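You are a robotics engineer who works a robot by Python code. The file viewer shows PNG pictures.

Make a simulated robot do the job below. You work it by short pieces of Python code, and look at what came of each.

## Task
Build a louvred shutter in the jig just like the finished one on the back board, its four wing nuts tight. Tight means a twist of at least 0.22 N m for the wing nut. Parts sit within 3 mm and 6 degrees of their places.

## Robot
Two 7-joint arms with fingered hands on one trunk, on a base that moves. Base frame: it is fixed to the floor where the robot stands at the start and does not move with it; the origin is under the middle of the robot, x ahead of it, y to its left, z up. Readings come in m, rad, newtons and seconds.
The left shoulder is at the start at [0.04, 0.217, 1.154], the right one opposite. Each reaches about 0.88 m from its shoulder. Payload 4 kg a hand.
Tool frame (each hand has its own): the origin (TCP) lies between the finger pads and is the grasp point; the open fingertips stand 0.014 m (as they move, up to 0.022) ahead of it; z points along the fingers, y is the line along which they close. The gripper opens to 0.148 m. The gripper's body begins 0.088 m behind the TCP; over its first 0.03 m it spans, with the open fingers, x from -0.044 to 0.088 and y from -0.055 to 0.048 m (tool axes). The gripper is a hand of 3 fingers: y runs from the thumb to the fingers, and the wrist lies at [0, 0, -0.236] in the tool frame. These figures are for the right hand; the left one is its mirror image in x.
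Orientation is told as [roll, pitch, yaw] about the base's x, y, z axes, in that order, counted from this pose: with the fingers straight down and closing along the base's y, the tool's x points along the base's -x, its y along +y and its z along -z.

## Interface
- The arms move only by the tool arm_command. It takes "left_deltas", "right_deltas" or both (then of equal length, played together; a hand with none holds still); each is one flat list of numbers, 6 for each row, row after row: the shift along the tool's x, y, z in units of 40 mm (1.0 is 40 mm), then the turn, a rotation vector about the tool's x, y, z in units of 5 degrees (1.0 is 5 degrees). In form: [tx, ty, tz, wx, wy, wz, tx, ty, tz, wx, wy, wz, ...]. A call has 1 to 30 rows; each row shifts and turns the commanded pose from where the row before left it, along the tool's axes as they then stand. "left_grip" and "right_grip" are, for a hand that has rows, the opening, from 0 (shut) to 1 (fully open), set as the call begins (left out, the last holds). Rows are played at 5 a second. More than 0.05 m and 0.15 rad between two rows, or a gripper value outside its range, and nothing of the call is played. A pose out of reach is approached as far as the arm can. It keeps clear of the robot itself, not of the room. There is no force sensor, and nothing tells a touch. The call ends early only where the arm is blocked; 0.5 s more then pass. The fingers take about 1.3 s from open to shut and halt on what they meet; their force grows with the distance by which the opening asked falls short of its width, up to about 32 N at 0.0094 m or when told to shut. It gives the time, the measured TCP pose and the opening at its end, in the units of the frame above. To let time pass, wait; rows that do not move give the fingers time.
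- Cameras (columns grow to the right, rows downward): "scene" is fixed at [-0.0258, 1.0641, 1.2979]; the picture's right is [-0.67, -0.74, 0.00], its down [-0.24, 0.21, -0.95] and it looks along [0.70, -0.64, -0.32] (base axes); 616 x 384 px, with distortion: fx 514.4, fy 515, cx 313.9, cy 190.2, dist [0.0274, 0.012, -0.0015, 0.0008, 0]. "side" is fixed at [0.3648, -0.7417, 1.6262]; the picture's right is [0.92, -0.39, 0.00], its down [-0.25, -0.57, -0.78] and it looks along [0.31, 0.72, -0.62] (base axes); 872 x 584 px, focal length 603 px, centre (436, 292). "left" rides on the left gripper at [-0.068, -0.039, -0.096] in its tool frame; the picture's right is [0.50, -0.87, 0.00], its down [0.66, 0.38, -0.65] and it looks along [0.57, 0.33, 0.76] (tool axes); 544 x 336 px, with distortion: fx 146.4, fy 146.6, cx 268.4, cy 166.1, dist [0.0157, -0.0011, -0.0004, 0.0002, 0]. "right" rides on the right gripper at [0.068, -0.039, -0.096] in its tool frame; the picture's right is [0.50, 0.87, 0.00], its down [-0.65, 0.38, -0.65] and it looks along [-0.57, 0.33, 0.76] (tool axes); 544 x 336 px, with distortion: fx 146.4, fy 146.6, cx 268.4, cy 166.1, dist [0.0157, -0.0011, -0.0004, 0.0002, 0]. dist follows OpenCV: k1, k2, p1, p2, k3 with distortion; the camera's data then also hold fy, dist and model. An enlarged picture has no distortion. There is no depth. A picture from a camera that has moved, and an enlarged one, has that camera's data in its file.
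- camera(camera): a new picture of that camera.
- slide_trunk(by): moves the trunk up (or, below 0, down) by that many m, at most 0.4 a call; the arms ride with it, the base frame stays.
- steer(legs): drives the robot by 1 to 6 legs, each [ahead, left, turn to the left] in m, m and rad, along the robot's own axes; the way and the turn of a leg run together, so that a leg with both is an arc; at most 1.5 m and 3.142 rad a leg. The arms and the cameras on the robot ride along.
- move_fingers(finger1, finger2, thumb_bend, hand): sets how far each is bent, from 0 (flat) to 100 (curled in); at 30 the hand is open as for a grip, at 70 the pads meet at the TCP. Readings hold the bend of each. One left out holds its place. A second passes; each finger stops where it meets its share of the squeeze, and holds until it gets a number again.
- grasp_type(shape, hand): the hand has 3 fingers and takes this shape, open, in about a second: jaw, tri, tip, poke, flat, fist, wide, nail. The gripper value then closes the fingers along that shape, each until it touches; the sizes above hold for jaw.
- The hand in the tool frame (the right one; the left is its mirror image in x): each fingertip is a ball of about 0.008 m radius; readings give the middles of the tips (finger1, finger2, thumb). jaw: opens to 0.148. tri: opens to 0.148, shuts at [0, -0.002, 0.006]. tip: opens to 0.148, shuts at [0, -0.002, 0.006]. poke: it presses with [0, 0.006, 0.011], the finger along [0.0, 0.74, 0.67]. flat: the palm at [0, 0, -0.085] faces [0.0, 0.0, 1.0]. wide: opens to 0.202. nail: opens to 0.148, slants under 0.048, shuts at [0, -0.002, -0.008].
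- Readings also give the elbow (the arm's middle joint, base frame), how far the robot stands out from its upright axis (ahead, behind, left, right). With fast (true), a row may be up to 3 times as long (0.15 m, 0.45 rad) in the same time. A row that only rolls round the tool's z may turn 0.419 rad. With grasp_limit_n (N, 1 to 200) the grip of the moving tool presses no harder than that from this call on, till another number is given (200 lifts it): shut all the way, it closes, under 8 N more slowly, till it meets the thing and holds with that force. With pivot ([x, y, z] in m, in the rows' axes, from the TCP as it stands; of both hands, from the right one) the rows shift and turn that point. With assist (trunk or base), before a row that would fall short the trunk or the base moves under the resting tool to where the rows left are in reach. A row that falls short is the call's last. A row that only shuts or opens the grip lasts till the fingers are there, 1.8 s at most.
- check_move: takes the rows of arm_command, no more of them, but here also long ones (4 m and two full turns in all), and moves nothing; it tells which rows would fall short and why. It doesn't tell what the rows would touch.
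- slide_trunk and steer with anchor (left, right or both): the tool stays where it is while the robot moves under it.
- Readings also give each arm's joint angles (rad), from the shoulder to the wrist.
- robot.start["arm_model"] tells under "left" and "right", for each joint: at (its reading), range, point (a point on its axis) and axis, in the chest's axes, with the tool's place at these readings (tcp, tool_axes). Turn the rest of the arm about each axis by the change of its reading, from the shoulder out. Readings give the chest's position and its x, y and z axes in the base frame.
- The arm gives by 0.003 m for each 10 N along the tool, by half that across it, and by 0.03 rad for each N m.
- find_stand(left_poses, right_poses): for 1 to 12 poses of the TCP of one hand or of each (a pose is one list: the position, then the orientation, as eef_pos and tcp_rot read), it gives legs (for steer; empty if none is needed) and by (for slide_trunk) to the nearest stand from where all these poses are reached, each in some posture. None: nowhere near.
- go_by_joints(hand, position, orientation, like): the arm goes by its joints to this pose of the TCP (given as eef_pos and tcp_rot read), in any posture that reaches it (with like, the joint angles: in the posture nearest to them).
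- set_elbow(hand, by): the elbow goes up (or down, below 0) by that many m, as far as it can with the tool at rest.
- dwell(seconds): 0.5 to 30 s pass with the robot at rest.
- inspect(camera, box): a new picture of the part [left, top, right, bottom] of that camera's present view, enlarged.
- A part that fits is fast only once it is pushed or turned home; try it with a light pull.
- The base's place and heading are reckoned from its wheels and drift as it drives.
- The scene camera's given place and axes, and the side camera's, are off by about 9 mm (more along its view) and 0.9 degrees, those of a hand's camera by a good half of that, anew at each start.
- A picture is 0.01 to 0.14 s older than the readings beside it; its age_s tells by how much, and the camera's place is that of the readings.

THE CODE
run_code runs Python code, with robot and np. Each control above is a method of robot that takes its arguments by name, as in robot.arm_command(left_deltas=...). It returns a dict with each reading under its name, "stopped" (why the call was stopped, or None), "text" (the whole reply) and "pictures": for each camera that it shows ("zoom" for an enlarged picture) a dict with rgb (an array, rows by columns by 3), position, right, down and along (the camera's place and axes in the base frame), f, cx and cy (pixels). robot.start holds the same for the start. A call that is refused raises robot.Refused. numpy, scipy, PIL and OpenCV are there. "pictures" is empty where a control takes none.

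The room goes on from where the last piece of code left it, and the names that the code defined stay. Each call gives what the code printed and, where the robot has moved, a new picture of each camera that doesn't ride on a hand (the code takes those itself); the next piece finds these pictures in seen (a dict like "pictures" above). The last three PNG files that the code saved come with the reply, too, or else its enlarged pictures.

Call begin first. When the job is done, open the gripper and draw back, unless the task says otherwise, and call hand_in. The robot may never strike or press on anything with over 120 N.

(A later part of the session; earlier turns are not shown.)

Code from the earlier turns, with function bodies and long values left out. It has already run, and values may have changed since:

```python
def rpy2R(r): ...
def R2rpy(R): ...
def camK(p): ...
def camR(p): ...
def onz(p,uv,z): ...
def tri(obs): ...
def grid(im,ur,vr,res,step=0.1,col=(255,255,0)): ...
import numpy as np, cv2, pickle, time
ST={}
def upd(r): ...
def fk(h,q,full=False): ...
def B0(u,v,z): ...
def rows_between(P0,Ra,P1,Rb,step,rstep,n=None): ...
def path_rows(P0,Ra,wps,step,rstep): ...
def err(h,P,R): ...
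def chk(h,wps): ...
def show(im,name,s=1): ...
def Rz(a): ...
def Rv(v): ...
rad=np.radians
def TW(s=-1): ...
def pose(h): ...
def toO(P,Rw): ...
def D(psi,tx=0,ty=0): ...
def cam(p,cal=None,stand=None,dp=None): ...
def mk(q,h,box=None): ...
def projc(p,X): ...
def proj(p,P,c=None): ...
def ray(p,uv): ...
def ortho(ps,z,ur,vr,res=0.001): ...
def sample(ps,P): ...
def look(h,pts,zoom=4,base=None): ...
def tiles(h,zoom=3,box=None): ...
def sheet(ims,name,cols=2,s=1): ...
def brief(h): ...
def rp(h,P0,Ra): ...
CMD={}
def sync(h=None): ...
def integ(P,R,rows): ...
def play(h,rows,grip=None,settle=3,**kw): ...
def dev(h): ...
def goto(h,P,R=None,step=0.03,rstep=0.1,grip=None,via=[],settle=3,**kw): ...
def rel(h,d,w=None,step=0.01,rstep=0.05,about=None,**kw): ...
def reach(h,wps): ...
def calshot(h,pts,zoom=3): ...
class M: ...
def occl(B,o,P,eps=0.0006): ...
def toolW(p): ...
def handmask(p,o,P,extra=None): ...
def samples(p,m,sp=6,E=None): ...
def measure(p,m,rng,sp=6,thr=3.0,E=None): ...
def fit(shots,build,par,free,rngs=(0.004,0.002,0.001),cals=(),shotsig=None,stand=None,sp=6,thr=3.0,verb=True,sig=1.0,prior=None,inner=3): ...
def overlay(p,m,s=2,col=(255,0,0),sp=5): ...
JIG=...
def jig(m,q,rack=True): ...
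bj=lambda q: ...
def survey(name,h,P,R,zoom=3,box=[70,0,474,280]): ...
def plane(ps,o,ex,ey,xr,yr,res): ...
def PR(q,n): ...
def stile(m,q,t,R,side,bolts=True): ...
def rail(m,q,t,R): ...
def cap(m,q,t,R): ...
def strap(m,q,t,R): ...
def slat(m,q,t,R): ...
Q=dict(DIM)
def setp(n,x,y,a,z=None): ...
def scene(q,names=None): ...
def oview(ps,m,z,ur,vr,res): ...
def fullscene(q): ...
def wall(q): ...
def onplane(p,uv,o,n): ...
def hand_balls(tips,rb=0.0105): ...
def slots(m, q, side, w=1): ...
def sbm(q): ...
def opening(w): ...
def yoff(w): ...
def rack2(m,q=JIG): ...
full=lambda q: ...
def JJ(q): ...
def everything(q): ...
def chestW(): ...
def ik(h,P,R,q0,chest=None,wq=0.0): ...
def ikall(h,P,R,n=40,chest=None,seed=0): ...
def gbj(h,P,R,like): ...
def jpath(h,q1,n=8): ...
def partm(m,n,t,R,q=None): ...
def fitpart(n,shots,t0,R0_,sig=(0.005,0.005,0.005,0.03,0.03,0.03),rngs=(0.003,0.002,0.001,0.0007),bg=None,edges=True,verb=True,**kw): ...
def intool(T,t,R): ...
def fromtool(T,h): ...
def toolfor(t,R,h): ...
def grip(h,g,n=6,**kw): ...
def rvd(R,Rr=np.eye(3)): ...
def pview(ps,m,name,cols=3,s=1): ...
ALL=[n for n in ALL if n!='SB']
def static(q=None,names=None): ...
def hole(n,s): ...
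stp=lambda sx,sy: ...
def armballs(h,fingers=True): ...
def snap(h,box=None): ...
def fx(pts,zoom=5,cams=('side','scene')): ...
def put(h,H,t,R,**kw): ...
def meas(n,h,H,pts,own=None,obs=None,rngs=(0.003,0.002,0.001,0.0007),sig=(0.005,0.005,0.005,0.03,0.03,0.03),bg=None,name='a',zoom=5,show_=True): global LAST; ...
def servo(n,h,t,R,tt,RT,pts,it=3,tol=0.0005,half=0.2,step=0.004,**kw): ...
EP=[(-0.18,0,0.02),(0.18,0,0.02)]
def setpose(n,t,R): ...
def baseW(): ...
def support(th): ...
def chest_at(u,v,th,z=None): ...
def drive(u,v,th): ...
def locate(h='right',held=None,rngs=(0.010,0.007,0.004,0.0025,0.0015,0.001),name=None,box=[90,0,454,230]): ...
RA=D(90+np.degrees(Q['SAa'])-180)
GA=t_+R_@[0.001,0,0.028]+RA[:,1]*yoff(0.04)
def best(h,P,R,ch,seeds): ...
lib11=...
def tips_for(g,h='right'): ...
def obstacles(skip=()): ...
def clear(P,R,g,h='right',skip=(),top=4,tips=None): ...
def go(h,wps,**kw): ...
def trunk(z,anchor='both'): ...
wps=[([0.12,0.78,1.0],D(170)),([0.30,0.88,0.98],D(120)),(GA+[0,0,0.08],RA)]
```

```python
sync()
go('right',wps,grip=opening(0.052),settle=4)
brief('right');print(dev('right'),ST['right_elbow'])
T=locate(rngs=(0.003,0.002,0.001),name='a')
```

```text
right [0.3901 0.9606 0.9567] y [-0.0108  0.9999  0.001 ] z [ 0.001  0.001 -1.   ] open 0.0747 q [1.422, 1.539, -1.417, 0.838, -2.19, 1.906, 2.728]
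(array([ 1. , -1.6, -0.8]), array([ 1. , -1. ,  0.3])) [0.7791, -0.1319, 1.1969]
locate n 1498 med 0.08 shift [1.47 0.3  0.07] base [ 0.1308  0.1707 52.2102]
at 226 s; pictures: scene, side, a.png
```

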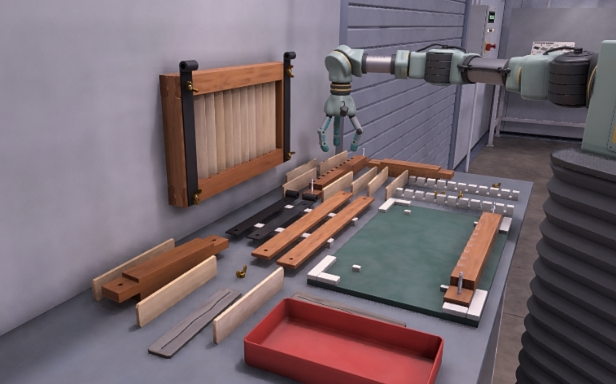

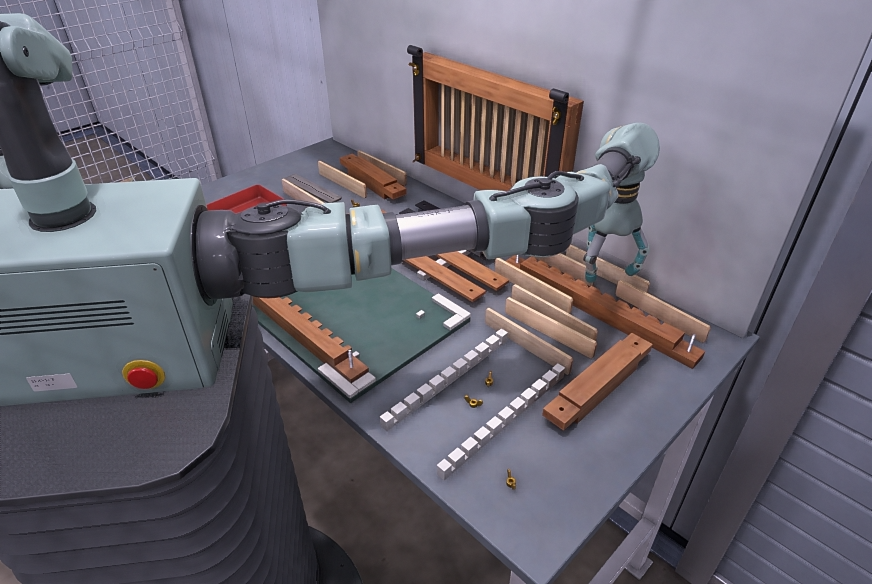

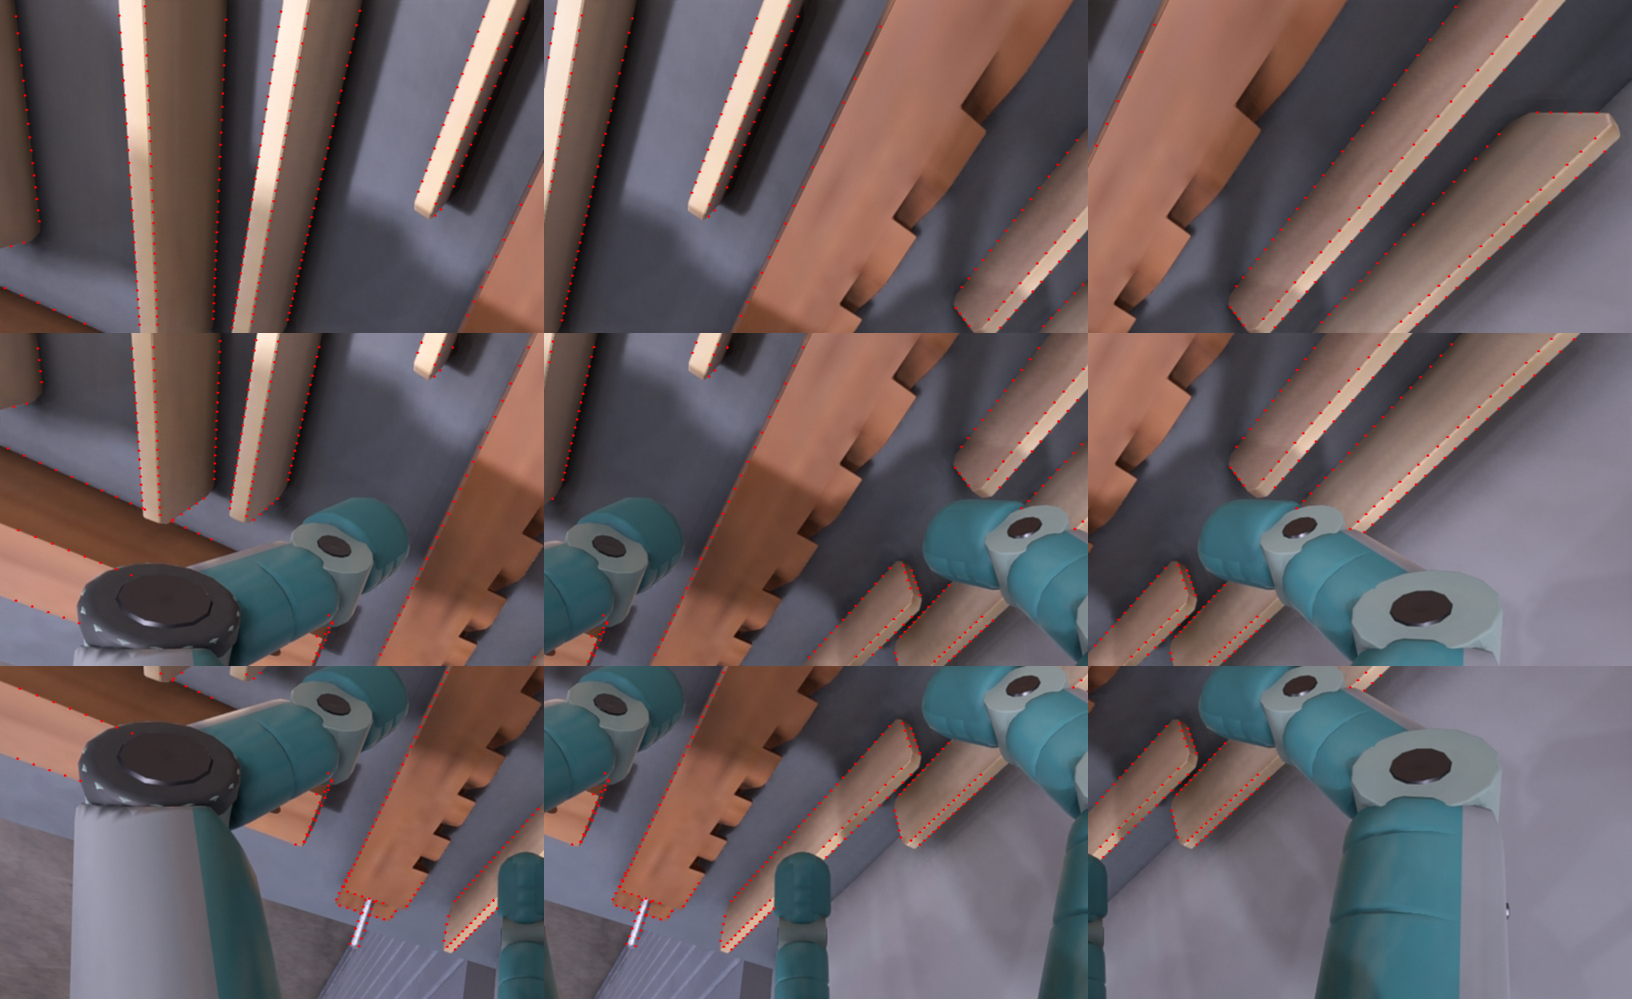

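```python
def fixto(h,P,R,tol=0.0007,n=2):
    for i in range(n):
        e,w=err(h,np.array(P),R)
        if np.linalg.norm(e)<tol and np.linalg.norm(w)<0.004: break
        rel(h,e,w=w)
    e,w=err(h,np.array(P),R);print('fixto',np.round(e*1000,1),np.round(w*1000,1))
goto('right',GA+[0,0,0.03],RA,step=0.012);fixto('right',GA+[0,0,0.03],RA)
rel('right',[0,0,-0.03],step=0.008);fixto('right',GA,RA,n=1)
grip('right',opening(0.041),4);grip('right',opening(0.033))
HA=intool(pose('right'),*PR(Q,'SA'))
ALL.remove('SA')
rel('right',[0,0,0.02],step=0.005);print(ST['right_fingertips'])
t,R=meas('SA','right',HA,EP,own=[160,0,400,290],rngs=(0.005,0.003,0.002,0.001))
HA=intool(pose('right'),t,R);print(HA[0],rvd(R,PR(Q,'SA')[1]))
```

```text
fixto [-0.2 -0.   0.1] [-1.   1.  -1.6]
fixto [-0.6  0.1 -0.6] [ 4.  -5.   9.4]
grip 0.0595 [[0.0331, 0.0189, 0.0064], [-0.0332, 0.0188, 0.007], [-0.0001, -0.0382, 0.0055]] [ 1.   0.9 -0.5] [-1.   2.  -4.7]
grip 0.0498 [[0.0196, 0.0162, 0.0036], [-0.0249, 0.017, 0.0043], [-0.0002, -0.0349, 0.0063]] [ 2.9  1.1 -0.2] [ 1.   4.  -6.7]
[[0.027, 0.0164, 0.0061], [-0.0279, 0.0164, 0.006], [0.0004, -0.0323, 0.0056]]
n 3000 med|r| mm 0.07 x=0.0023(0.1) y=0.0004(0.2) z=0.0032(0.1) rx=-0.0360(5.6) ry=-0.0127(0.9) rz=0.0045(0.6)
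[ 0.0035 -0.0098  0.0257] [1.94 0.64 0.38]
at 238 s; pictures: scene, side, a.png
```

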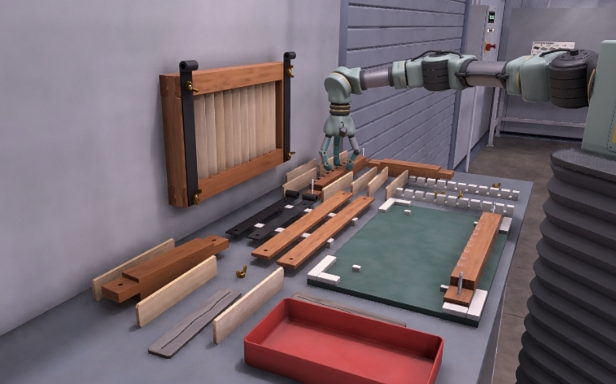

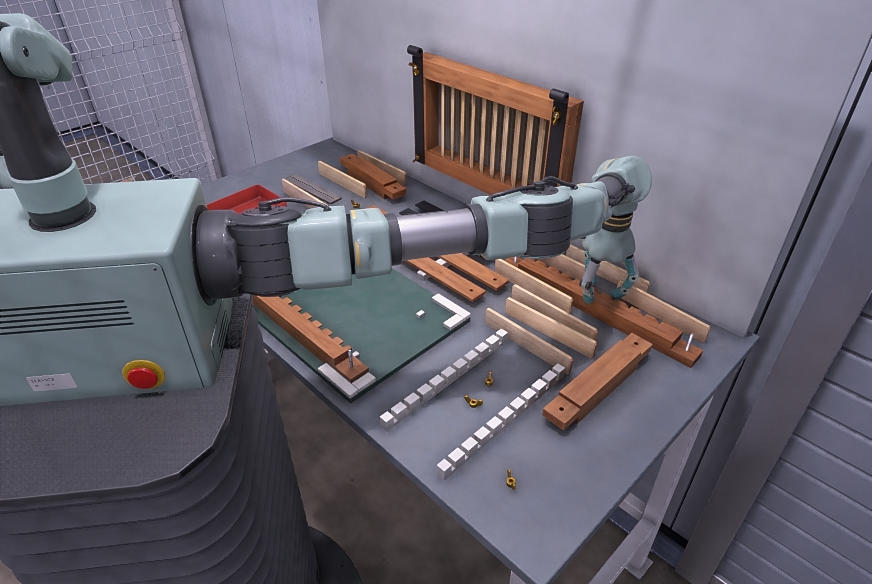

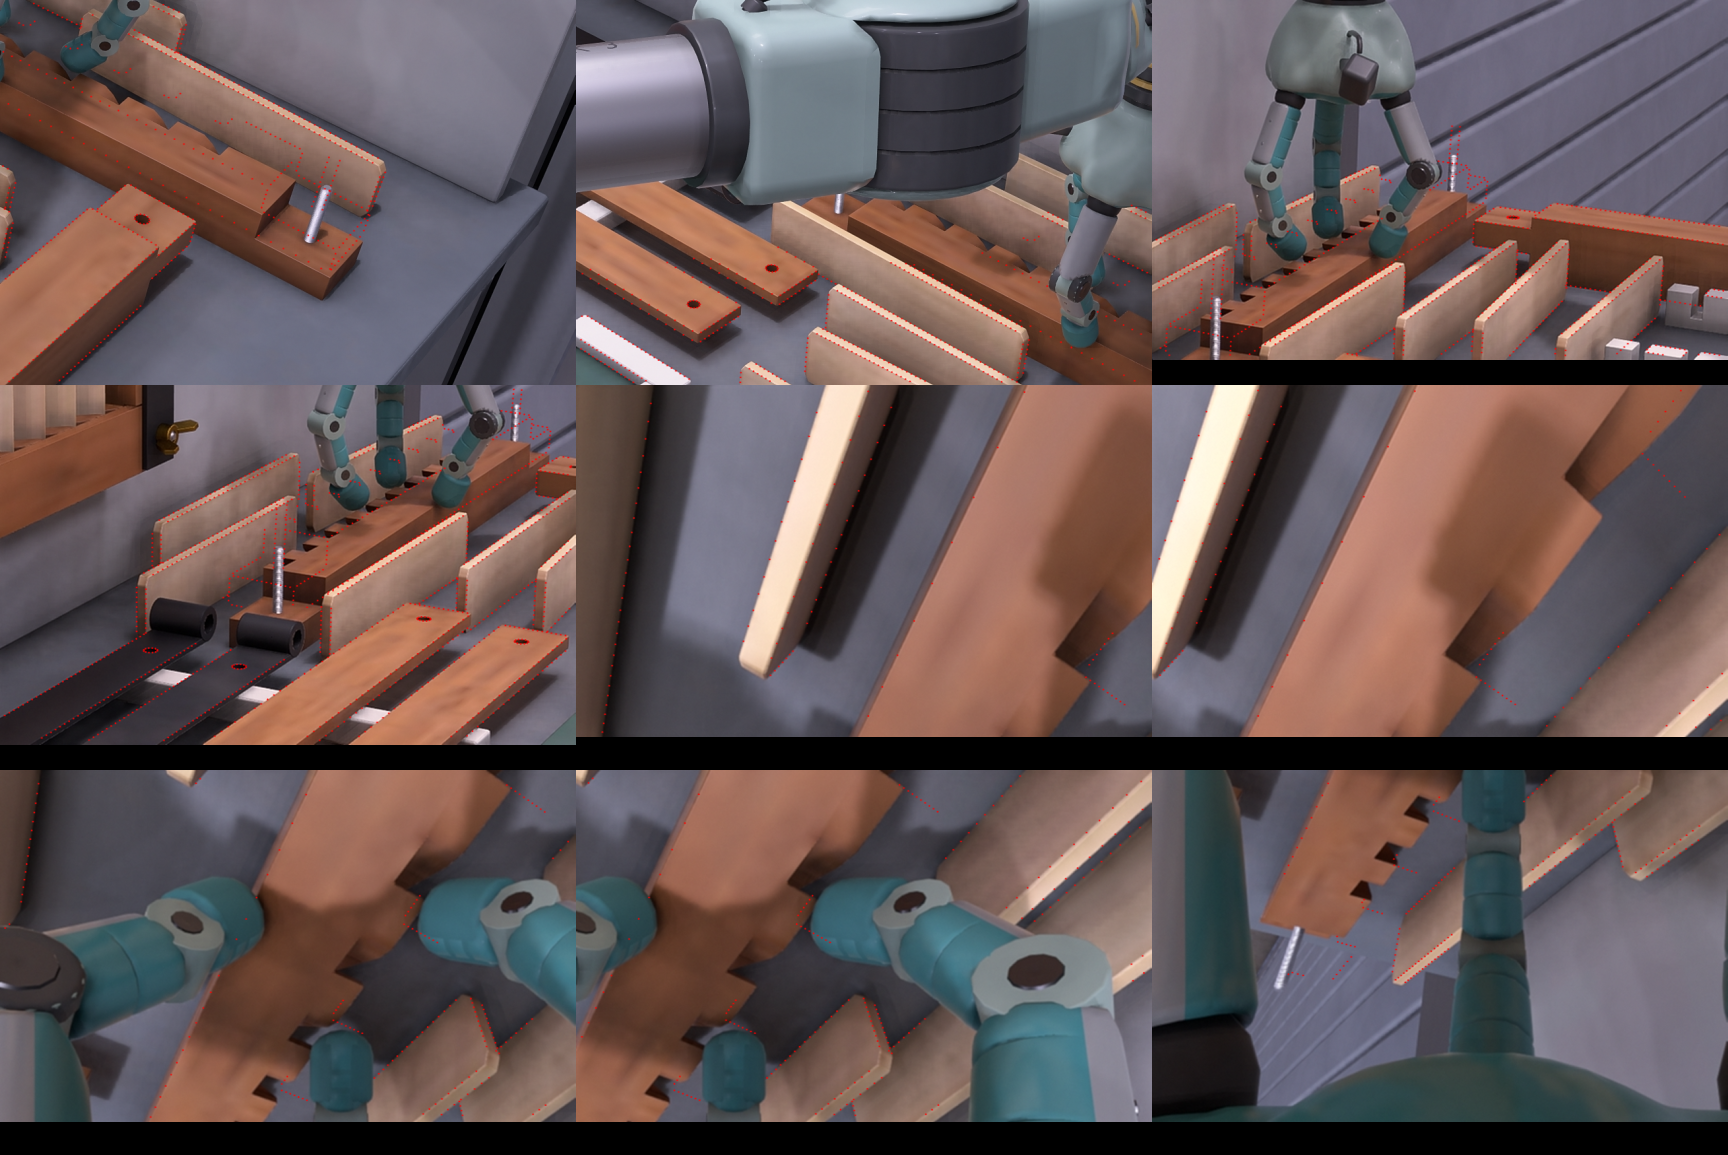

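```python
grip('right',opening(0.052))
rel('right',[0,0,0.03])
t,R=meas('SA',None,PR(Q,'SA'),EP,rngs=(0.005,0.003,0.002,0.001),obs='right',sig=(.005,.005,.001,.002,.002,.03))
print(t,rvd(R,PR(Q,'SA')[1]));setpose('SA',t,R)
t_,R_=PR(Q,'SA');RA=D(90+np.degrees(Q['SAa'])%360-180)
GA=t_+R_@[-0.001,0,0.024]+RA[:,1]*yoff(0.04)
print(GA,clear(GA,RA,opening(0.052)))
```

```text
grip 0.0738 [[0.0391, 0.0233, 0.005], [-0.0382, 0.0222, 0.0067], [0.0002, -0.0454, 0.0061]] [-0.   0.7 -0.6] [-1.   2.  -4.7]
n 3484 med|r| mm 0.07 x=0.0033(0.0) y=0.0008(0.1) z=-0.0001(0.0) rx=-0.0009(1.3) ry=0.0000(0.3) rz=0.0058(0.3)
[0.3868 0.952  0.8493] [0.05 0.   0.33]
[0.3877 0.9614 0.8733] [('SA', 4.3), ('bench', 9.5), ('L4', 13.5), ('L5', 14.3)]
at 241 s; pictures: scene, side, a.png
```

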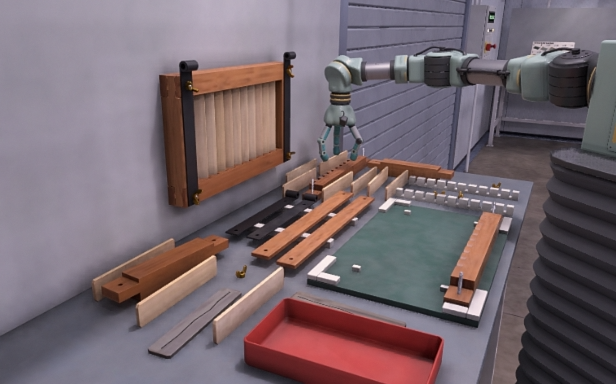

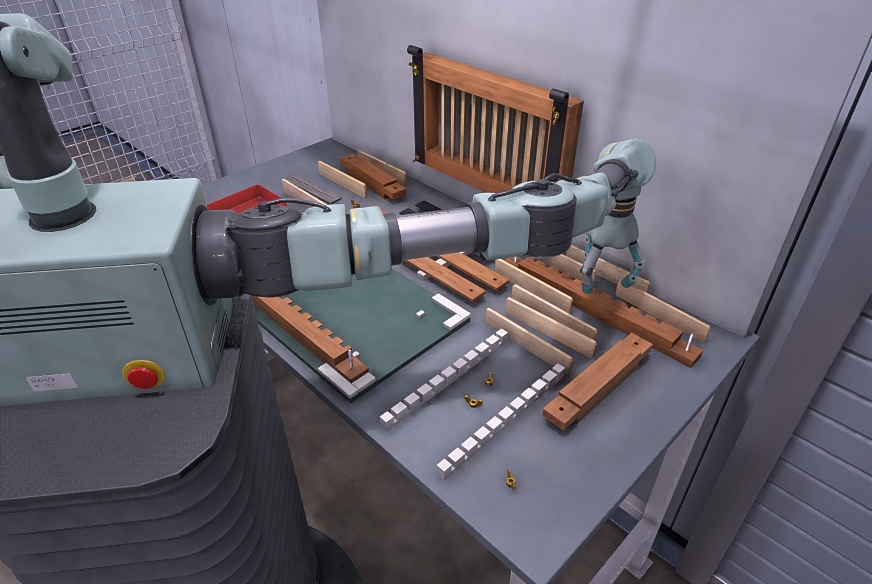

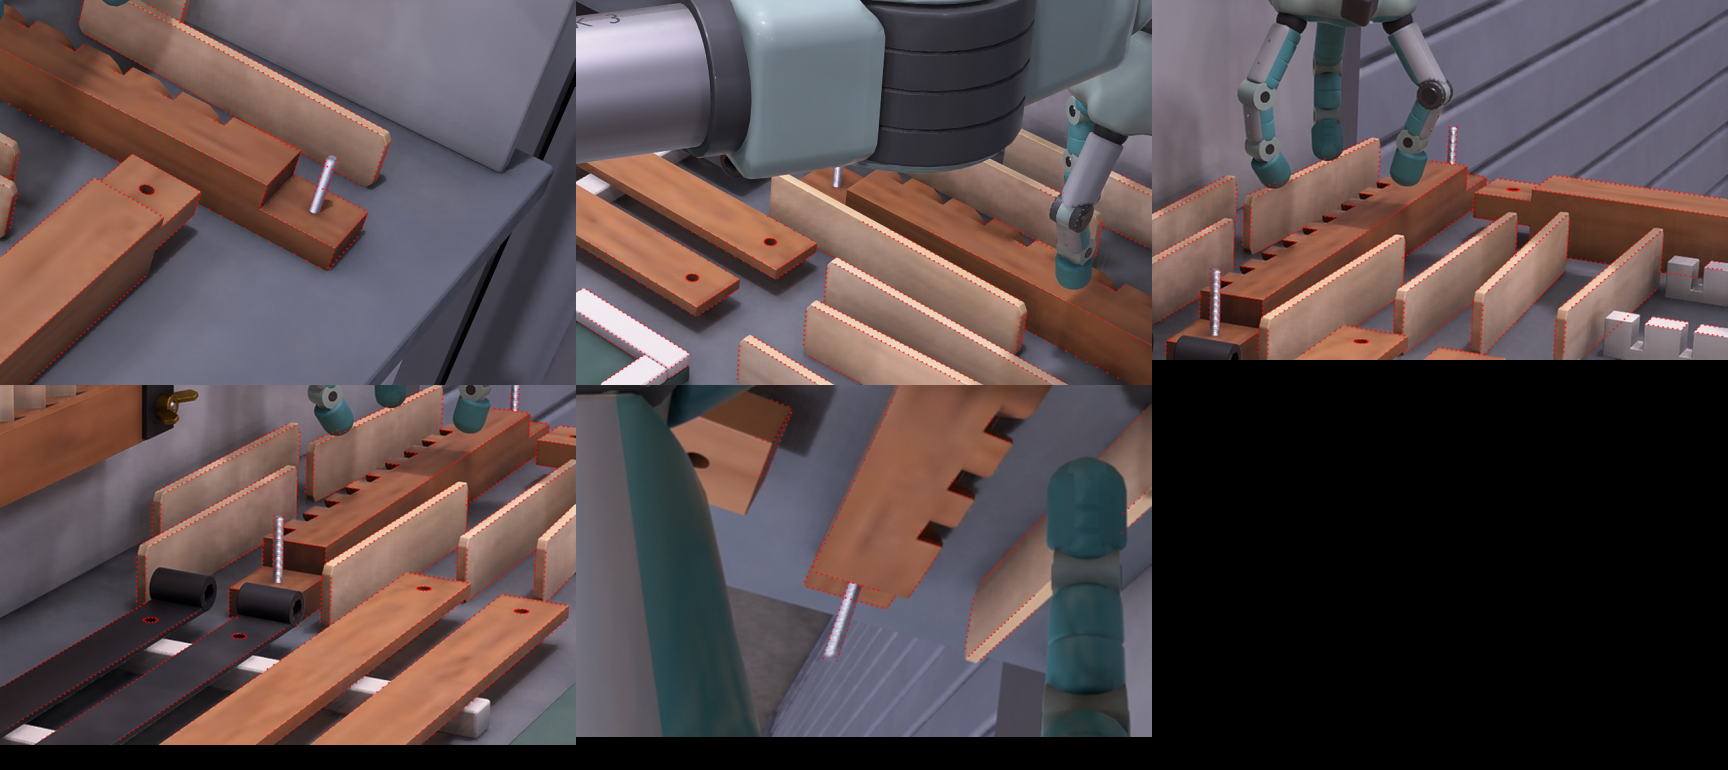

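```python
goto('right',GA+[0,0,0.03],RA,step=0.012);fixto('right',GA+[0,0,0.03],RA,n=1)
rel('right',[0,0,-0.03],step=0.008);print(err('right',GA,RA))
grip('right',opening(0.041),4);grip('right',opening(0.034));grip('right',opening(0.029));grip('right',opening(0.029))
HA=intool(pose('right'),*PR(Q,'SA'))
ALL.remove('SA')
rel('right',[0,0,0.006],step=0.002);print(ST['right_fingertips'],dev('right'))
t,R=meas('SA','right',HA,EP,own=[160,0,400,290],rngs=(0.006,0.004,0.003,0.002,0.001))
HA=intool(pose('right'),t,R);print(t,HA[0],rvd(R,PR(Q,'SA')[1]))
```

```text
fixto [-0.9 -1.3  0.8] [-2.9 -4.1 -2.8]
(array([-0.0021,  0.0009,  0.0007]), array([-0.0029, -0.0041, -0.0028]))
grip 0.0617 [[0.0335, 0.0192, 0.0048], [-0.0327, 0.0184, 0.0056], [0.0, -0.0373, 0.0063]] [ 2.6 -0.8 -0.3] [ 0.9  3.  -3.4]
grip 0.0517 [[0.0206, 0.0156, 0.003], [-0.0278, 0.0171, 0.0042], [0.0002, -0.0359, 0.0055]] [ 2.5 -0.8  2.2] [ 1.9  4.1 -5.4]
grip 0.0466 [[0.0126, 0.0143, 0.0019], [-0.0162, 0.0165, 0.0011], [0.0003, -0.0353, 0.0051]] [ 1.2 -0.9 -0.5] [-1.1  3.  -1.4]
grip 0.0465 [[0.0126, 0.0143, 0.0019], [-0.0162, 0.0165, 0.0011], [0.0003, -0.0353, 0.0051]] [ 1.2 -0.9 -0.4] [-1.1  3.  -1.4]
[[0.0142, 0.0153, 0.003], [-0.0164, 0.0161, 0.0035], [0.0003, -0.0353, 0.0051]] (array([ 0.4, -0. , -0.5]), array([ 4. ,  2.1, -4.4]))
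n 3748 med|r| mm 0.08 x=0.0027(0.0) y=0.0007(0.1) z=-0.0021(0.0) rx=-0.0102(1.4) ry=0.0146(0.3) rz=-0.0192(0.3)
[0.3834 0.9523 0.8531] [ 0.0044 -0.0089  0.0253] [ 0.88 -0.88 -1.27]
at 253 s; pictures: scene, side, a.png
```

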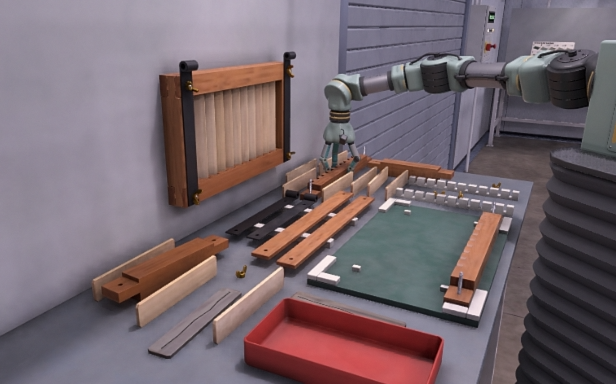

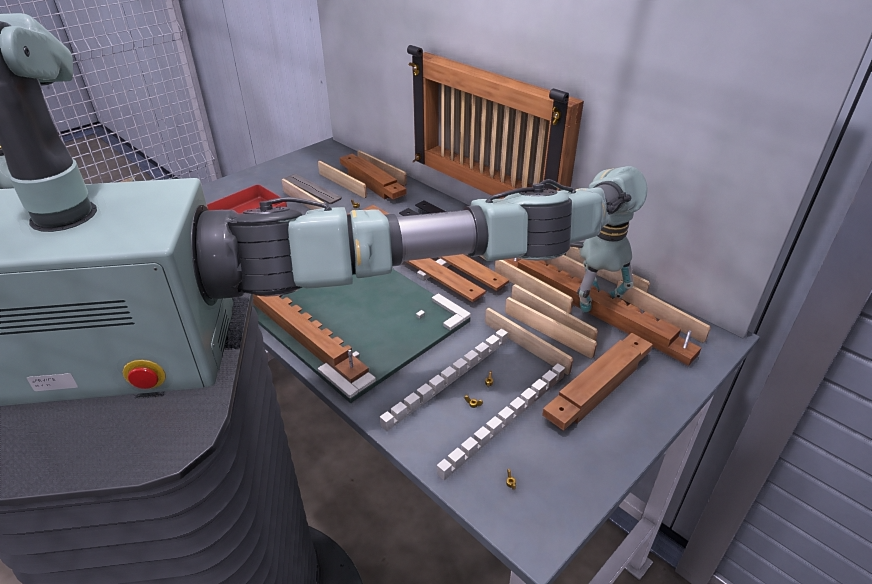

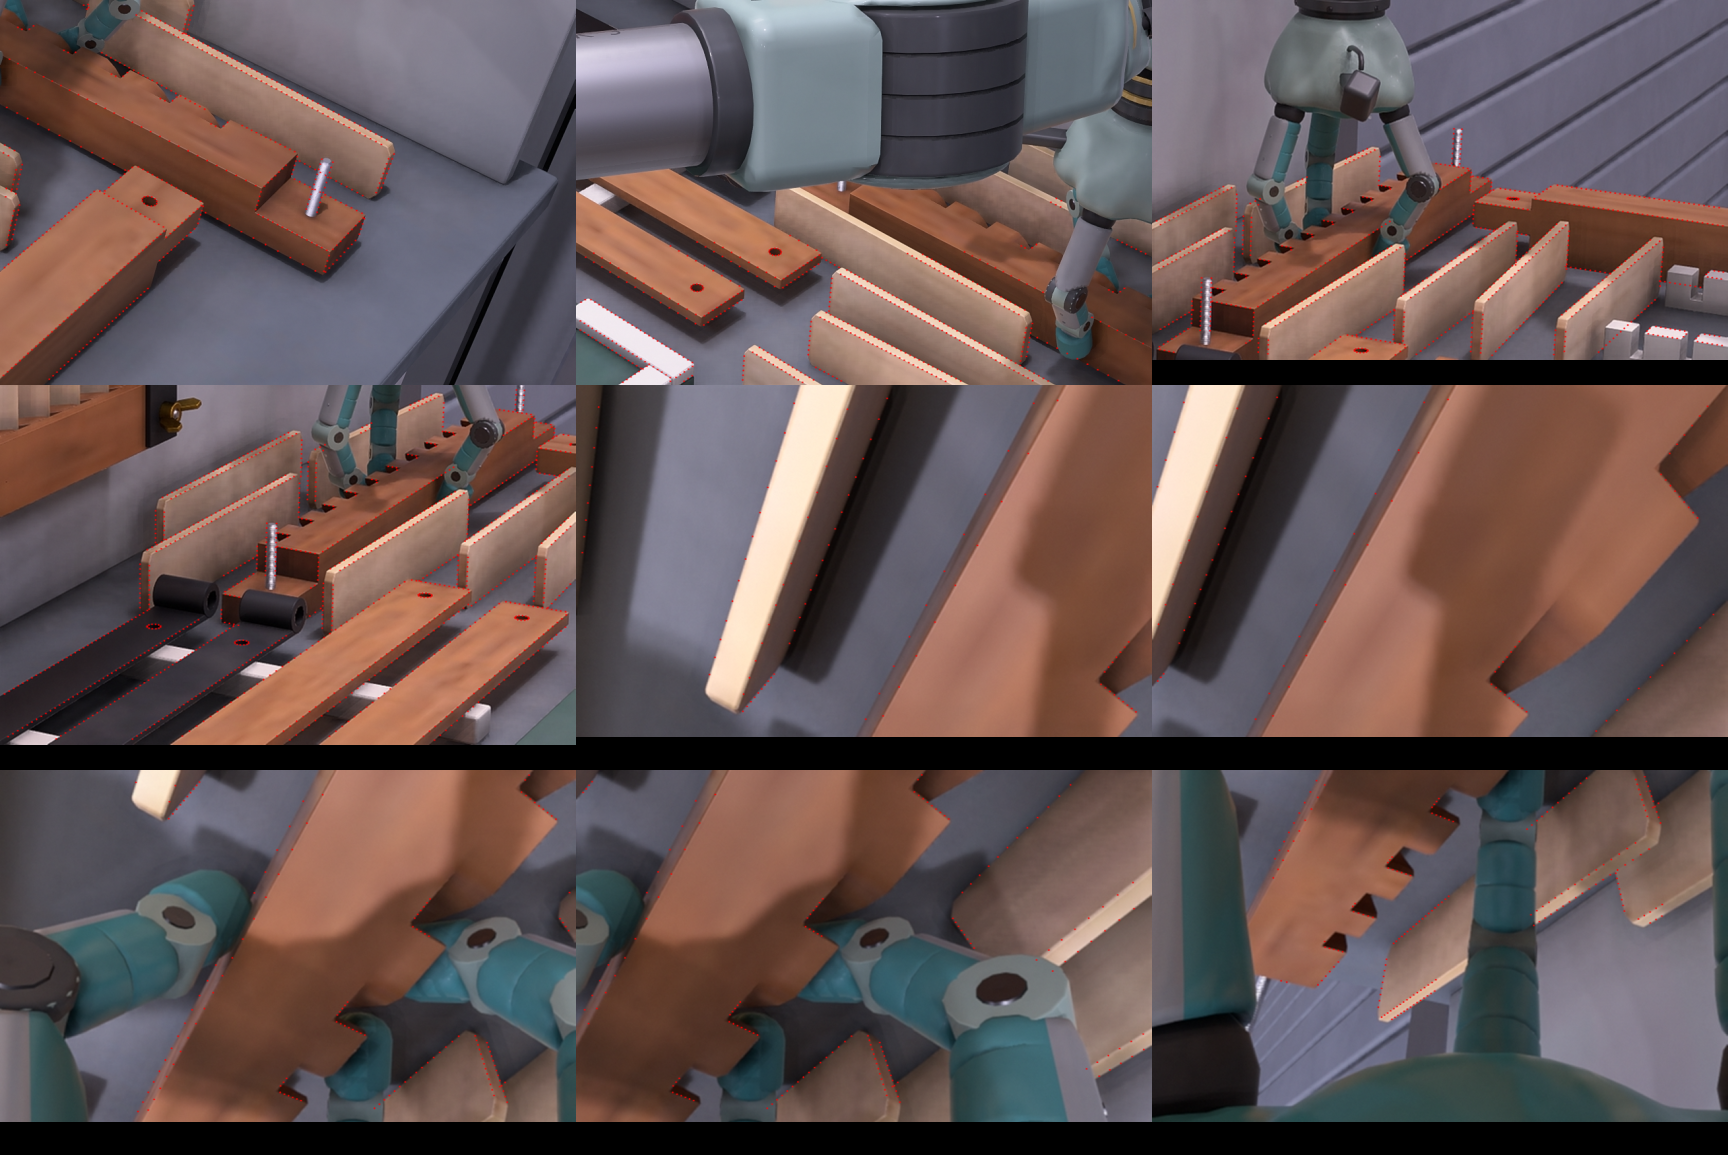

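```python
def inhand(n,h,H,box=[160,0,400,290],**kw):
    T=tiles(h,3,box);t,R=fitpart(n,[T],*fromtool(toolW(T[0]),H),verb=False,**kw)
    Hn=intool(toolW(T[0]),t,R);print('in hand',np.round(Hn[0]*1000,1),'change',np.round((Hn[0]-H[0])*1000,1),rvd(Hn[1],H[1]),'z',round(t[2],4),ST[h+'_fingertips'])
    global LAST;LAST=[T];return Hn
rel('right',[0,0,0.008],step=0.002);HA=inhand('SA','right',HA,rngs=(0.005,0.003,0.002,0.001))
rel('right',[0,0,0.008],step=0.002);HA=inhand('SA','right',HA,rngs=(0.005,0.003,0.002,0.001))
upd(robot.dwell(seconds=4));HA=inhand('SA','right',HA)
pview(LAST[0],partm(M(),'SA',*fromtool(toolW(LAST[0][0]),HA)),'a',3)
```

```text
in hand [  4.1 -10.   25.3] change [-0.3 -1.1 -0. ] [ 1.4  -1.83 -0.25] z 0.8601 [[0.0151, 0.016, 0.0018], [-0.0185, 0.0171, 0.003], [0.0003, -0.0353, 0.0051]]
in hand [  8.9 -11.1  20.6] change [ 4.9 -1.1 -4.7] [-0.03  2.37 -2.23] z 0.8777 [[0.0202, 0.0152, 0.0038], [-0.0198, 0.0118, 0.0038], [0.0003, -0.0273, 0.0055]]
in hand [ 10.4 -11.   19.9] change [ 1.5  0.2 -0.8] [ 0.06 -0.34  0.12] z 0.8789 [[0.024, 0.0154, 0.0057], [-0.0249, 0.0153, 0.0056], [-0.0003, -0.0275, 0.0052]]
at 261 s; pictures: scene, side, a.png
```

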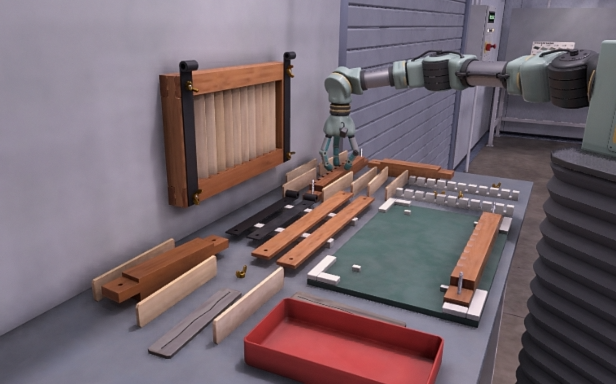

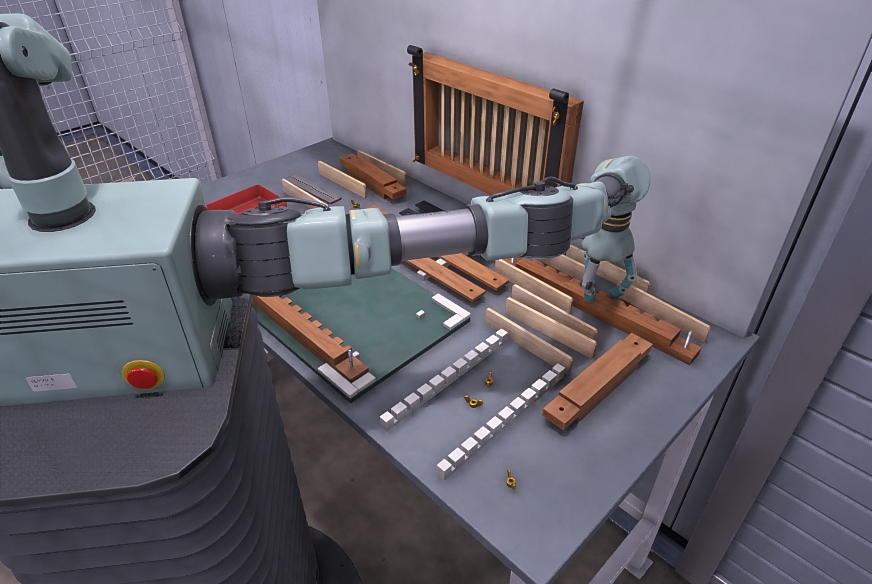

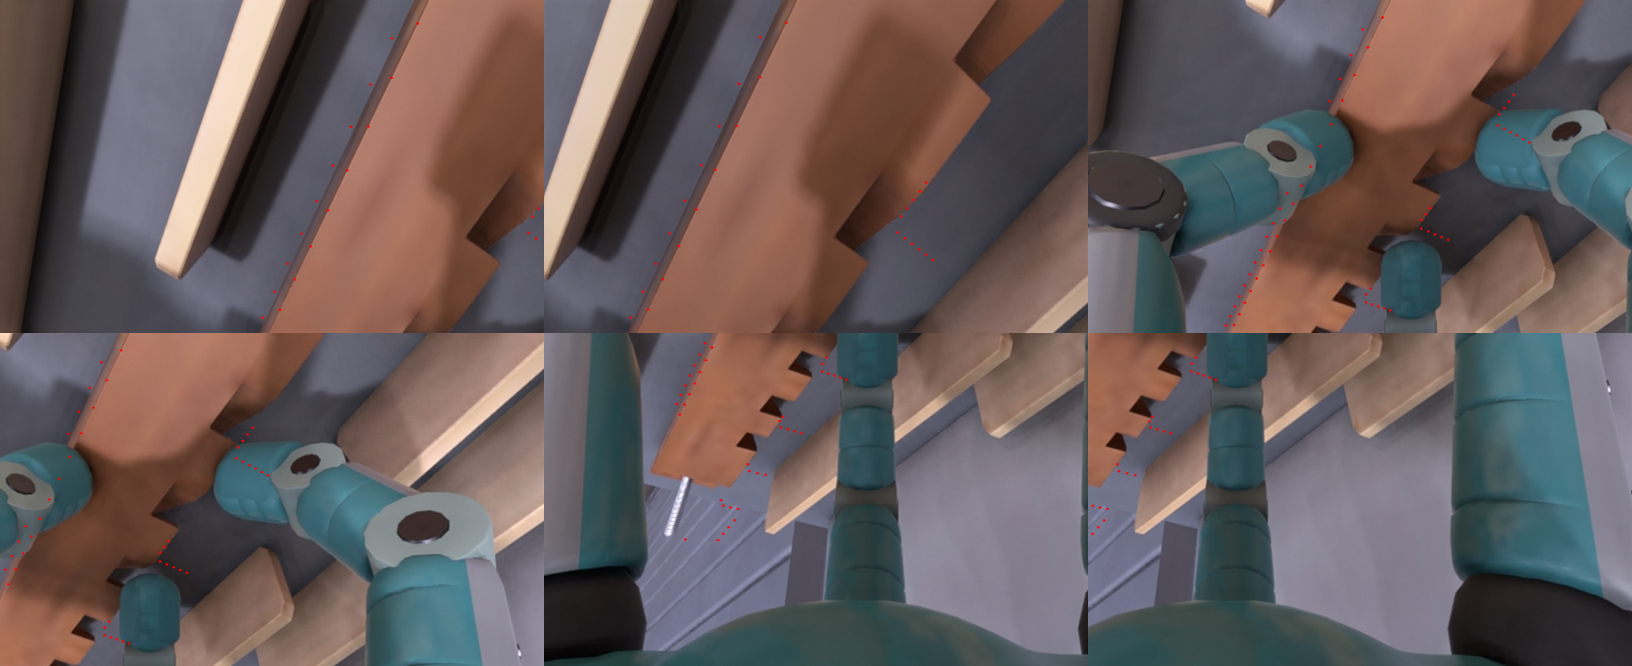

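```python
grip('right',opening(0.052))
rel('right',[0,0,0.03])
Q['SAx']-=0.006;Q['SAa']-=rad(1)
t,R=meas('SA',None,PR(Q,'SA'),EP,rngs=(0.008,0.005,0.003,0.002,0.001),obs='right',sig=(.008,.005,.001,.002,.002,.03))
print(t,rvd(R,Rz(np.pi)));setpose('SA',t,R)
```

```text
grip 0.074 [[0.0391, 0.0232, 0.0062], [-0.0392, 0.0215, 0.0064], [0.0, -0.0455, 0.0062]] [ 1.8 -0.2  0.6] [-0.1  4.  -2.4]
n 3411 med|r| mm 0.08 x=-0.0009(0.0) y=0.0006(0.1) z=0.0000(0.0) rx=-0.0005(1.3) ry=-0.0001(0.3) rz=0.0370(0.3)
[0.3818 0.9515 0.8494] [0.08 0.01 2.05]
at 264 s; pictures: scene, side, a.png
```

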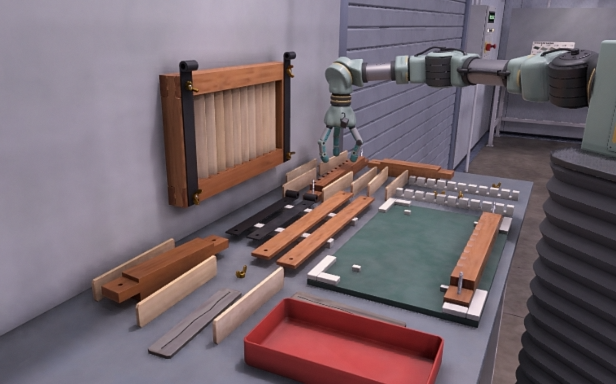

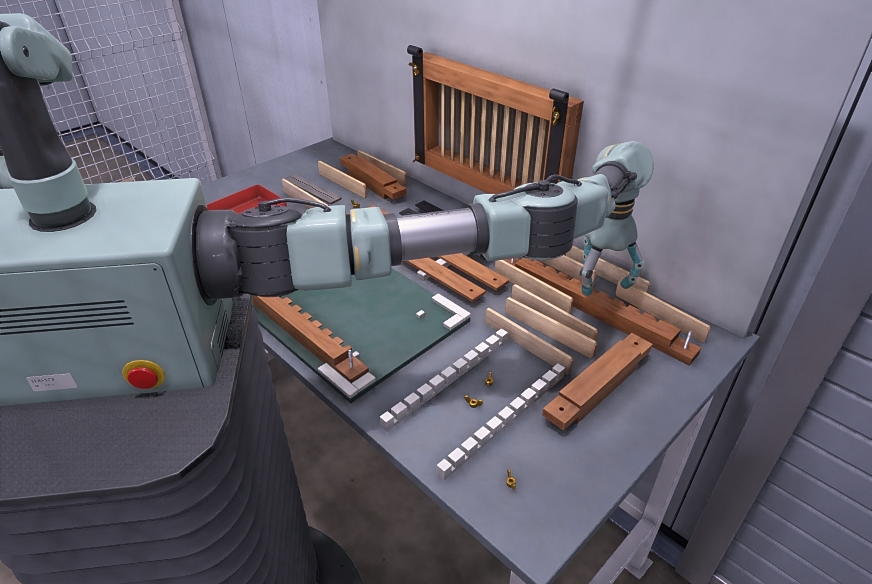

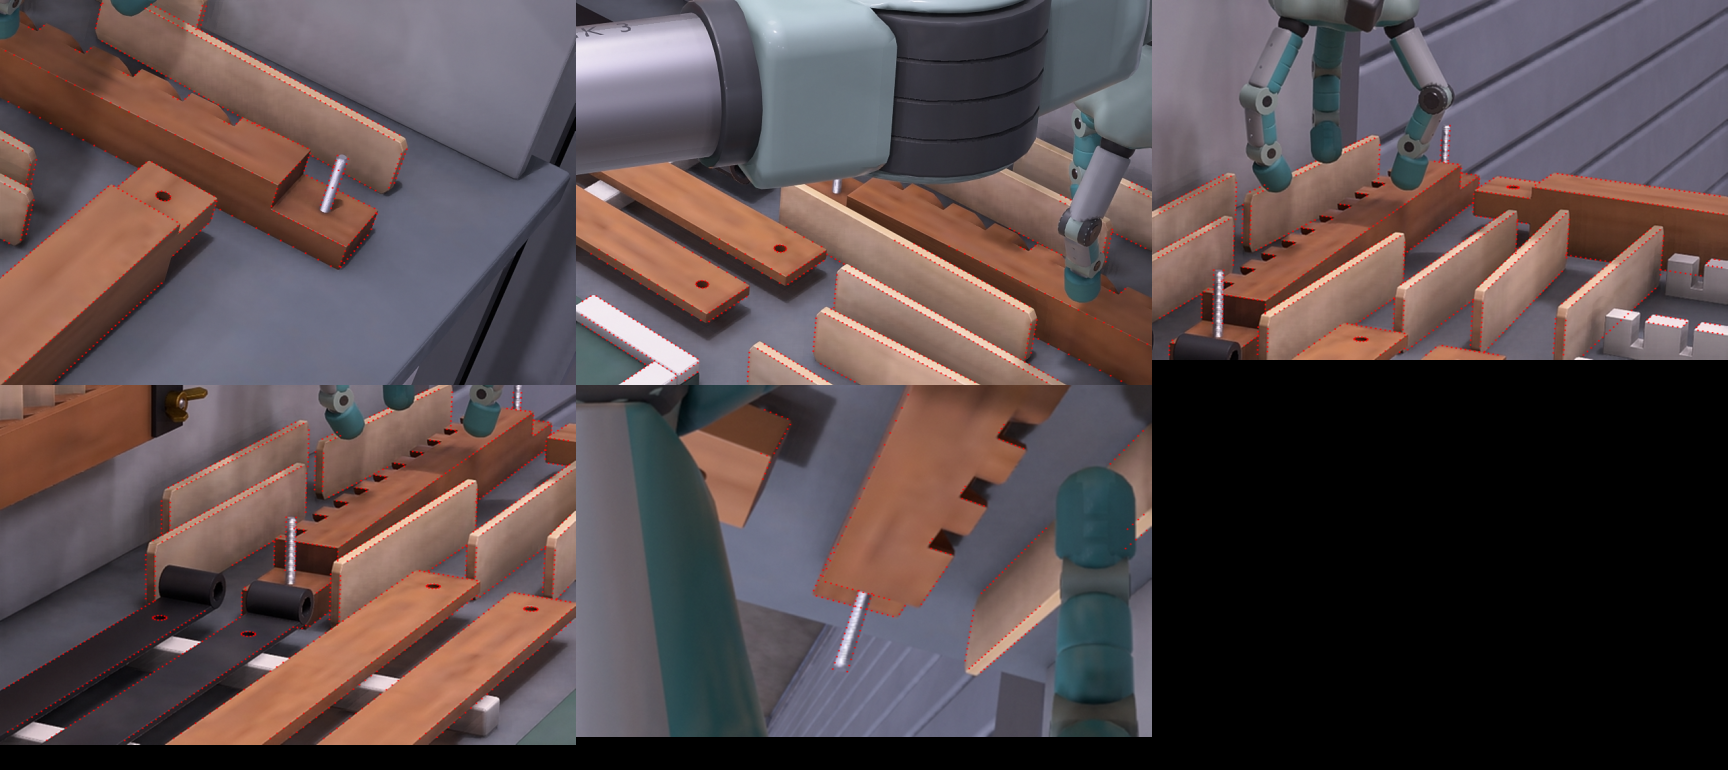

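```python
t_,R_=PR(Q,'SA');RA=D(90+np.degrees(Q['SAa'])%360-180)
GA=t_+R_@[-0.002,0,0.028]+RA[:,1]*yoff(0.04)
print(GA,clear(GA,RA,opening(0.05)),clear(GA+[0,0.009,0],RA,opening(0.047),skip=('SA',)))
goto('right',GA+[0,0,0.03],RA,step=0.012,grip=opening(0.05));fixto('right',GA+[0,0,0.03],RA,n=1)
rel('right',[0,0,-0.03],step=0.008);print(err('right',GA,RA))
grip('right',opening(0.041),4);grip('right',opening(0.036))
rel('right',[0.002,0.010,0.001],w=[0,0,rad(-1.5)],step=0.002)
grip('right',opening(0.047))
rel('right',[0,0,0.05])
Q['SAx']+=0.002;Q['SAy']+=0.009;Q['SAa']-=rad(1)
t,R=meas('SA',None,PR(Q,'SA'),EP,rngs=(0.008,0.005,0.003,0.002,0.001),obs='right',sig=(.008,.005,.001,.002,.002,.03))
print(t,rvd(R,Rz(np.pi)));setpose('SA',t,R)
```

```text
[0.3834 0.9608 0.8774] [('SA', 3.6), ('L4', 10.3), ('bench', 13.6), ('L5', 16.5)] [('L5', 8.1), ('L4', 11.6), ('bench', 13.6), ('L6', 14.3)]
fixto [ 0.7  0.7 -1.5] [-1.8 -6.1 -3.3]
(array([ 0.0012,  0.0012, -0.0012]), array([-0.0018, -0.0061, -0.0033]))
grip 0.0606 [[0.0334, 0.0195, 0.0058], [-0.0327, 0.0187, 0.0068], [0.0003, -0.0372, 0.006]] [ 1.1 -0.5  0.2] [ 3.7  9.1 -1.4]
grip 0.0516 [[0.0242, 0.0161, 0.0049], [-0.0279, 0.018, 0.0065], [0.0006, -0.035, 0.0054]] [ 2.6 -0.3  0.5] [ 4.7  9.2 -1.4]
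grip 0.0672 [[0.0358, 0.021, 0.0063], [-0.0362, 0.0215, 0.0063], [0.0006, -0.0414, 0.0054]] [ 0.6 -0.1  0.4] [1.  3.  1.8]
n 3557 med|r| mm 0.08 x=0.0043(0.1) y=-0.0003(0.1) z=-0.0000(0.0) rx=-0.0004(1.3) ry=0.0000(0.3) rz=0.0187(0.3)
[0.3795 0.9607 0.8493] [0.1  0.   2.12]
at 277 s; pictures: scene, side, a.png
```

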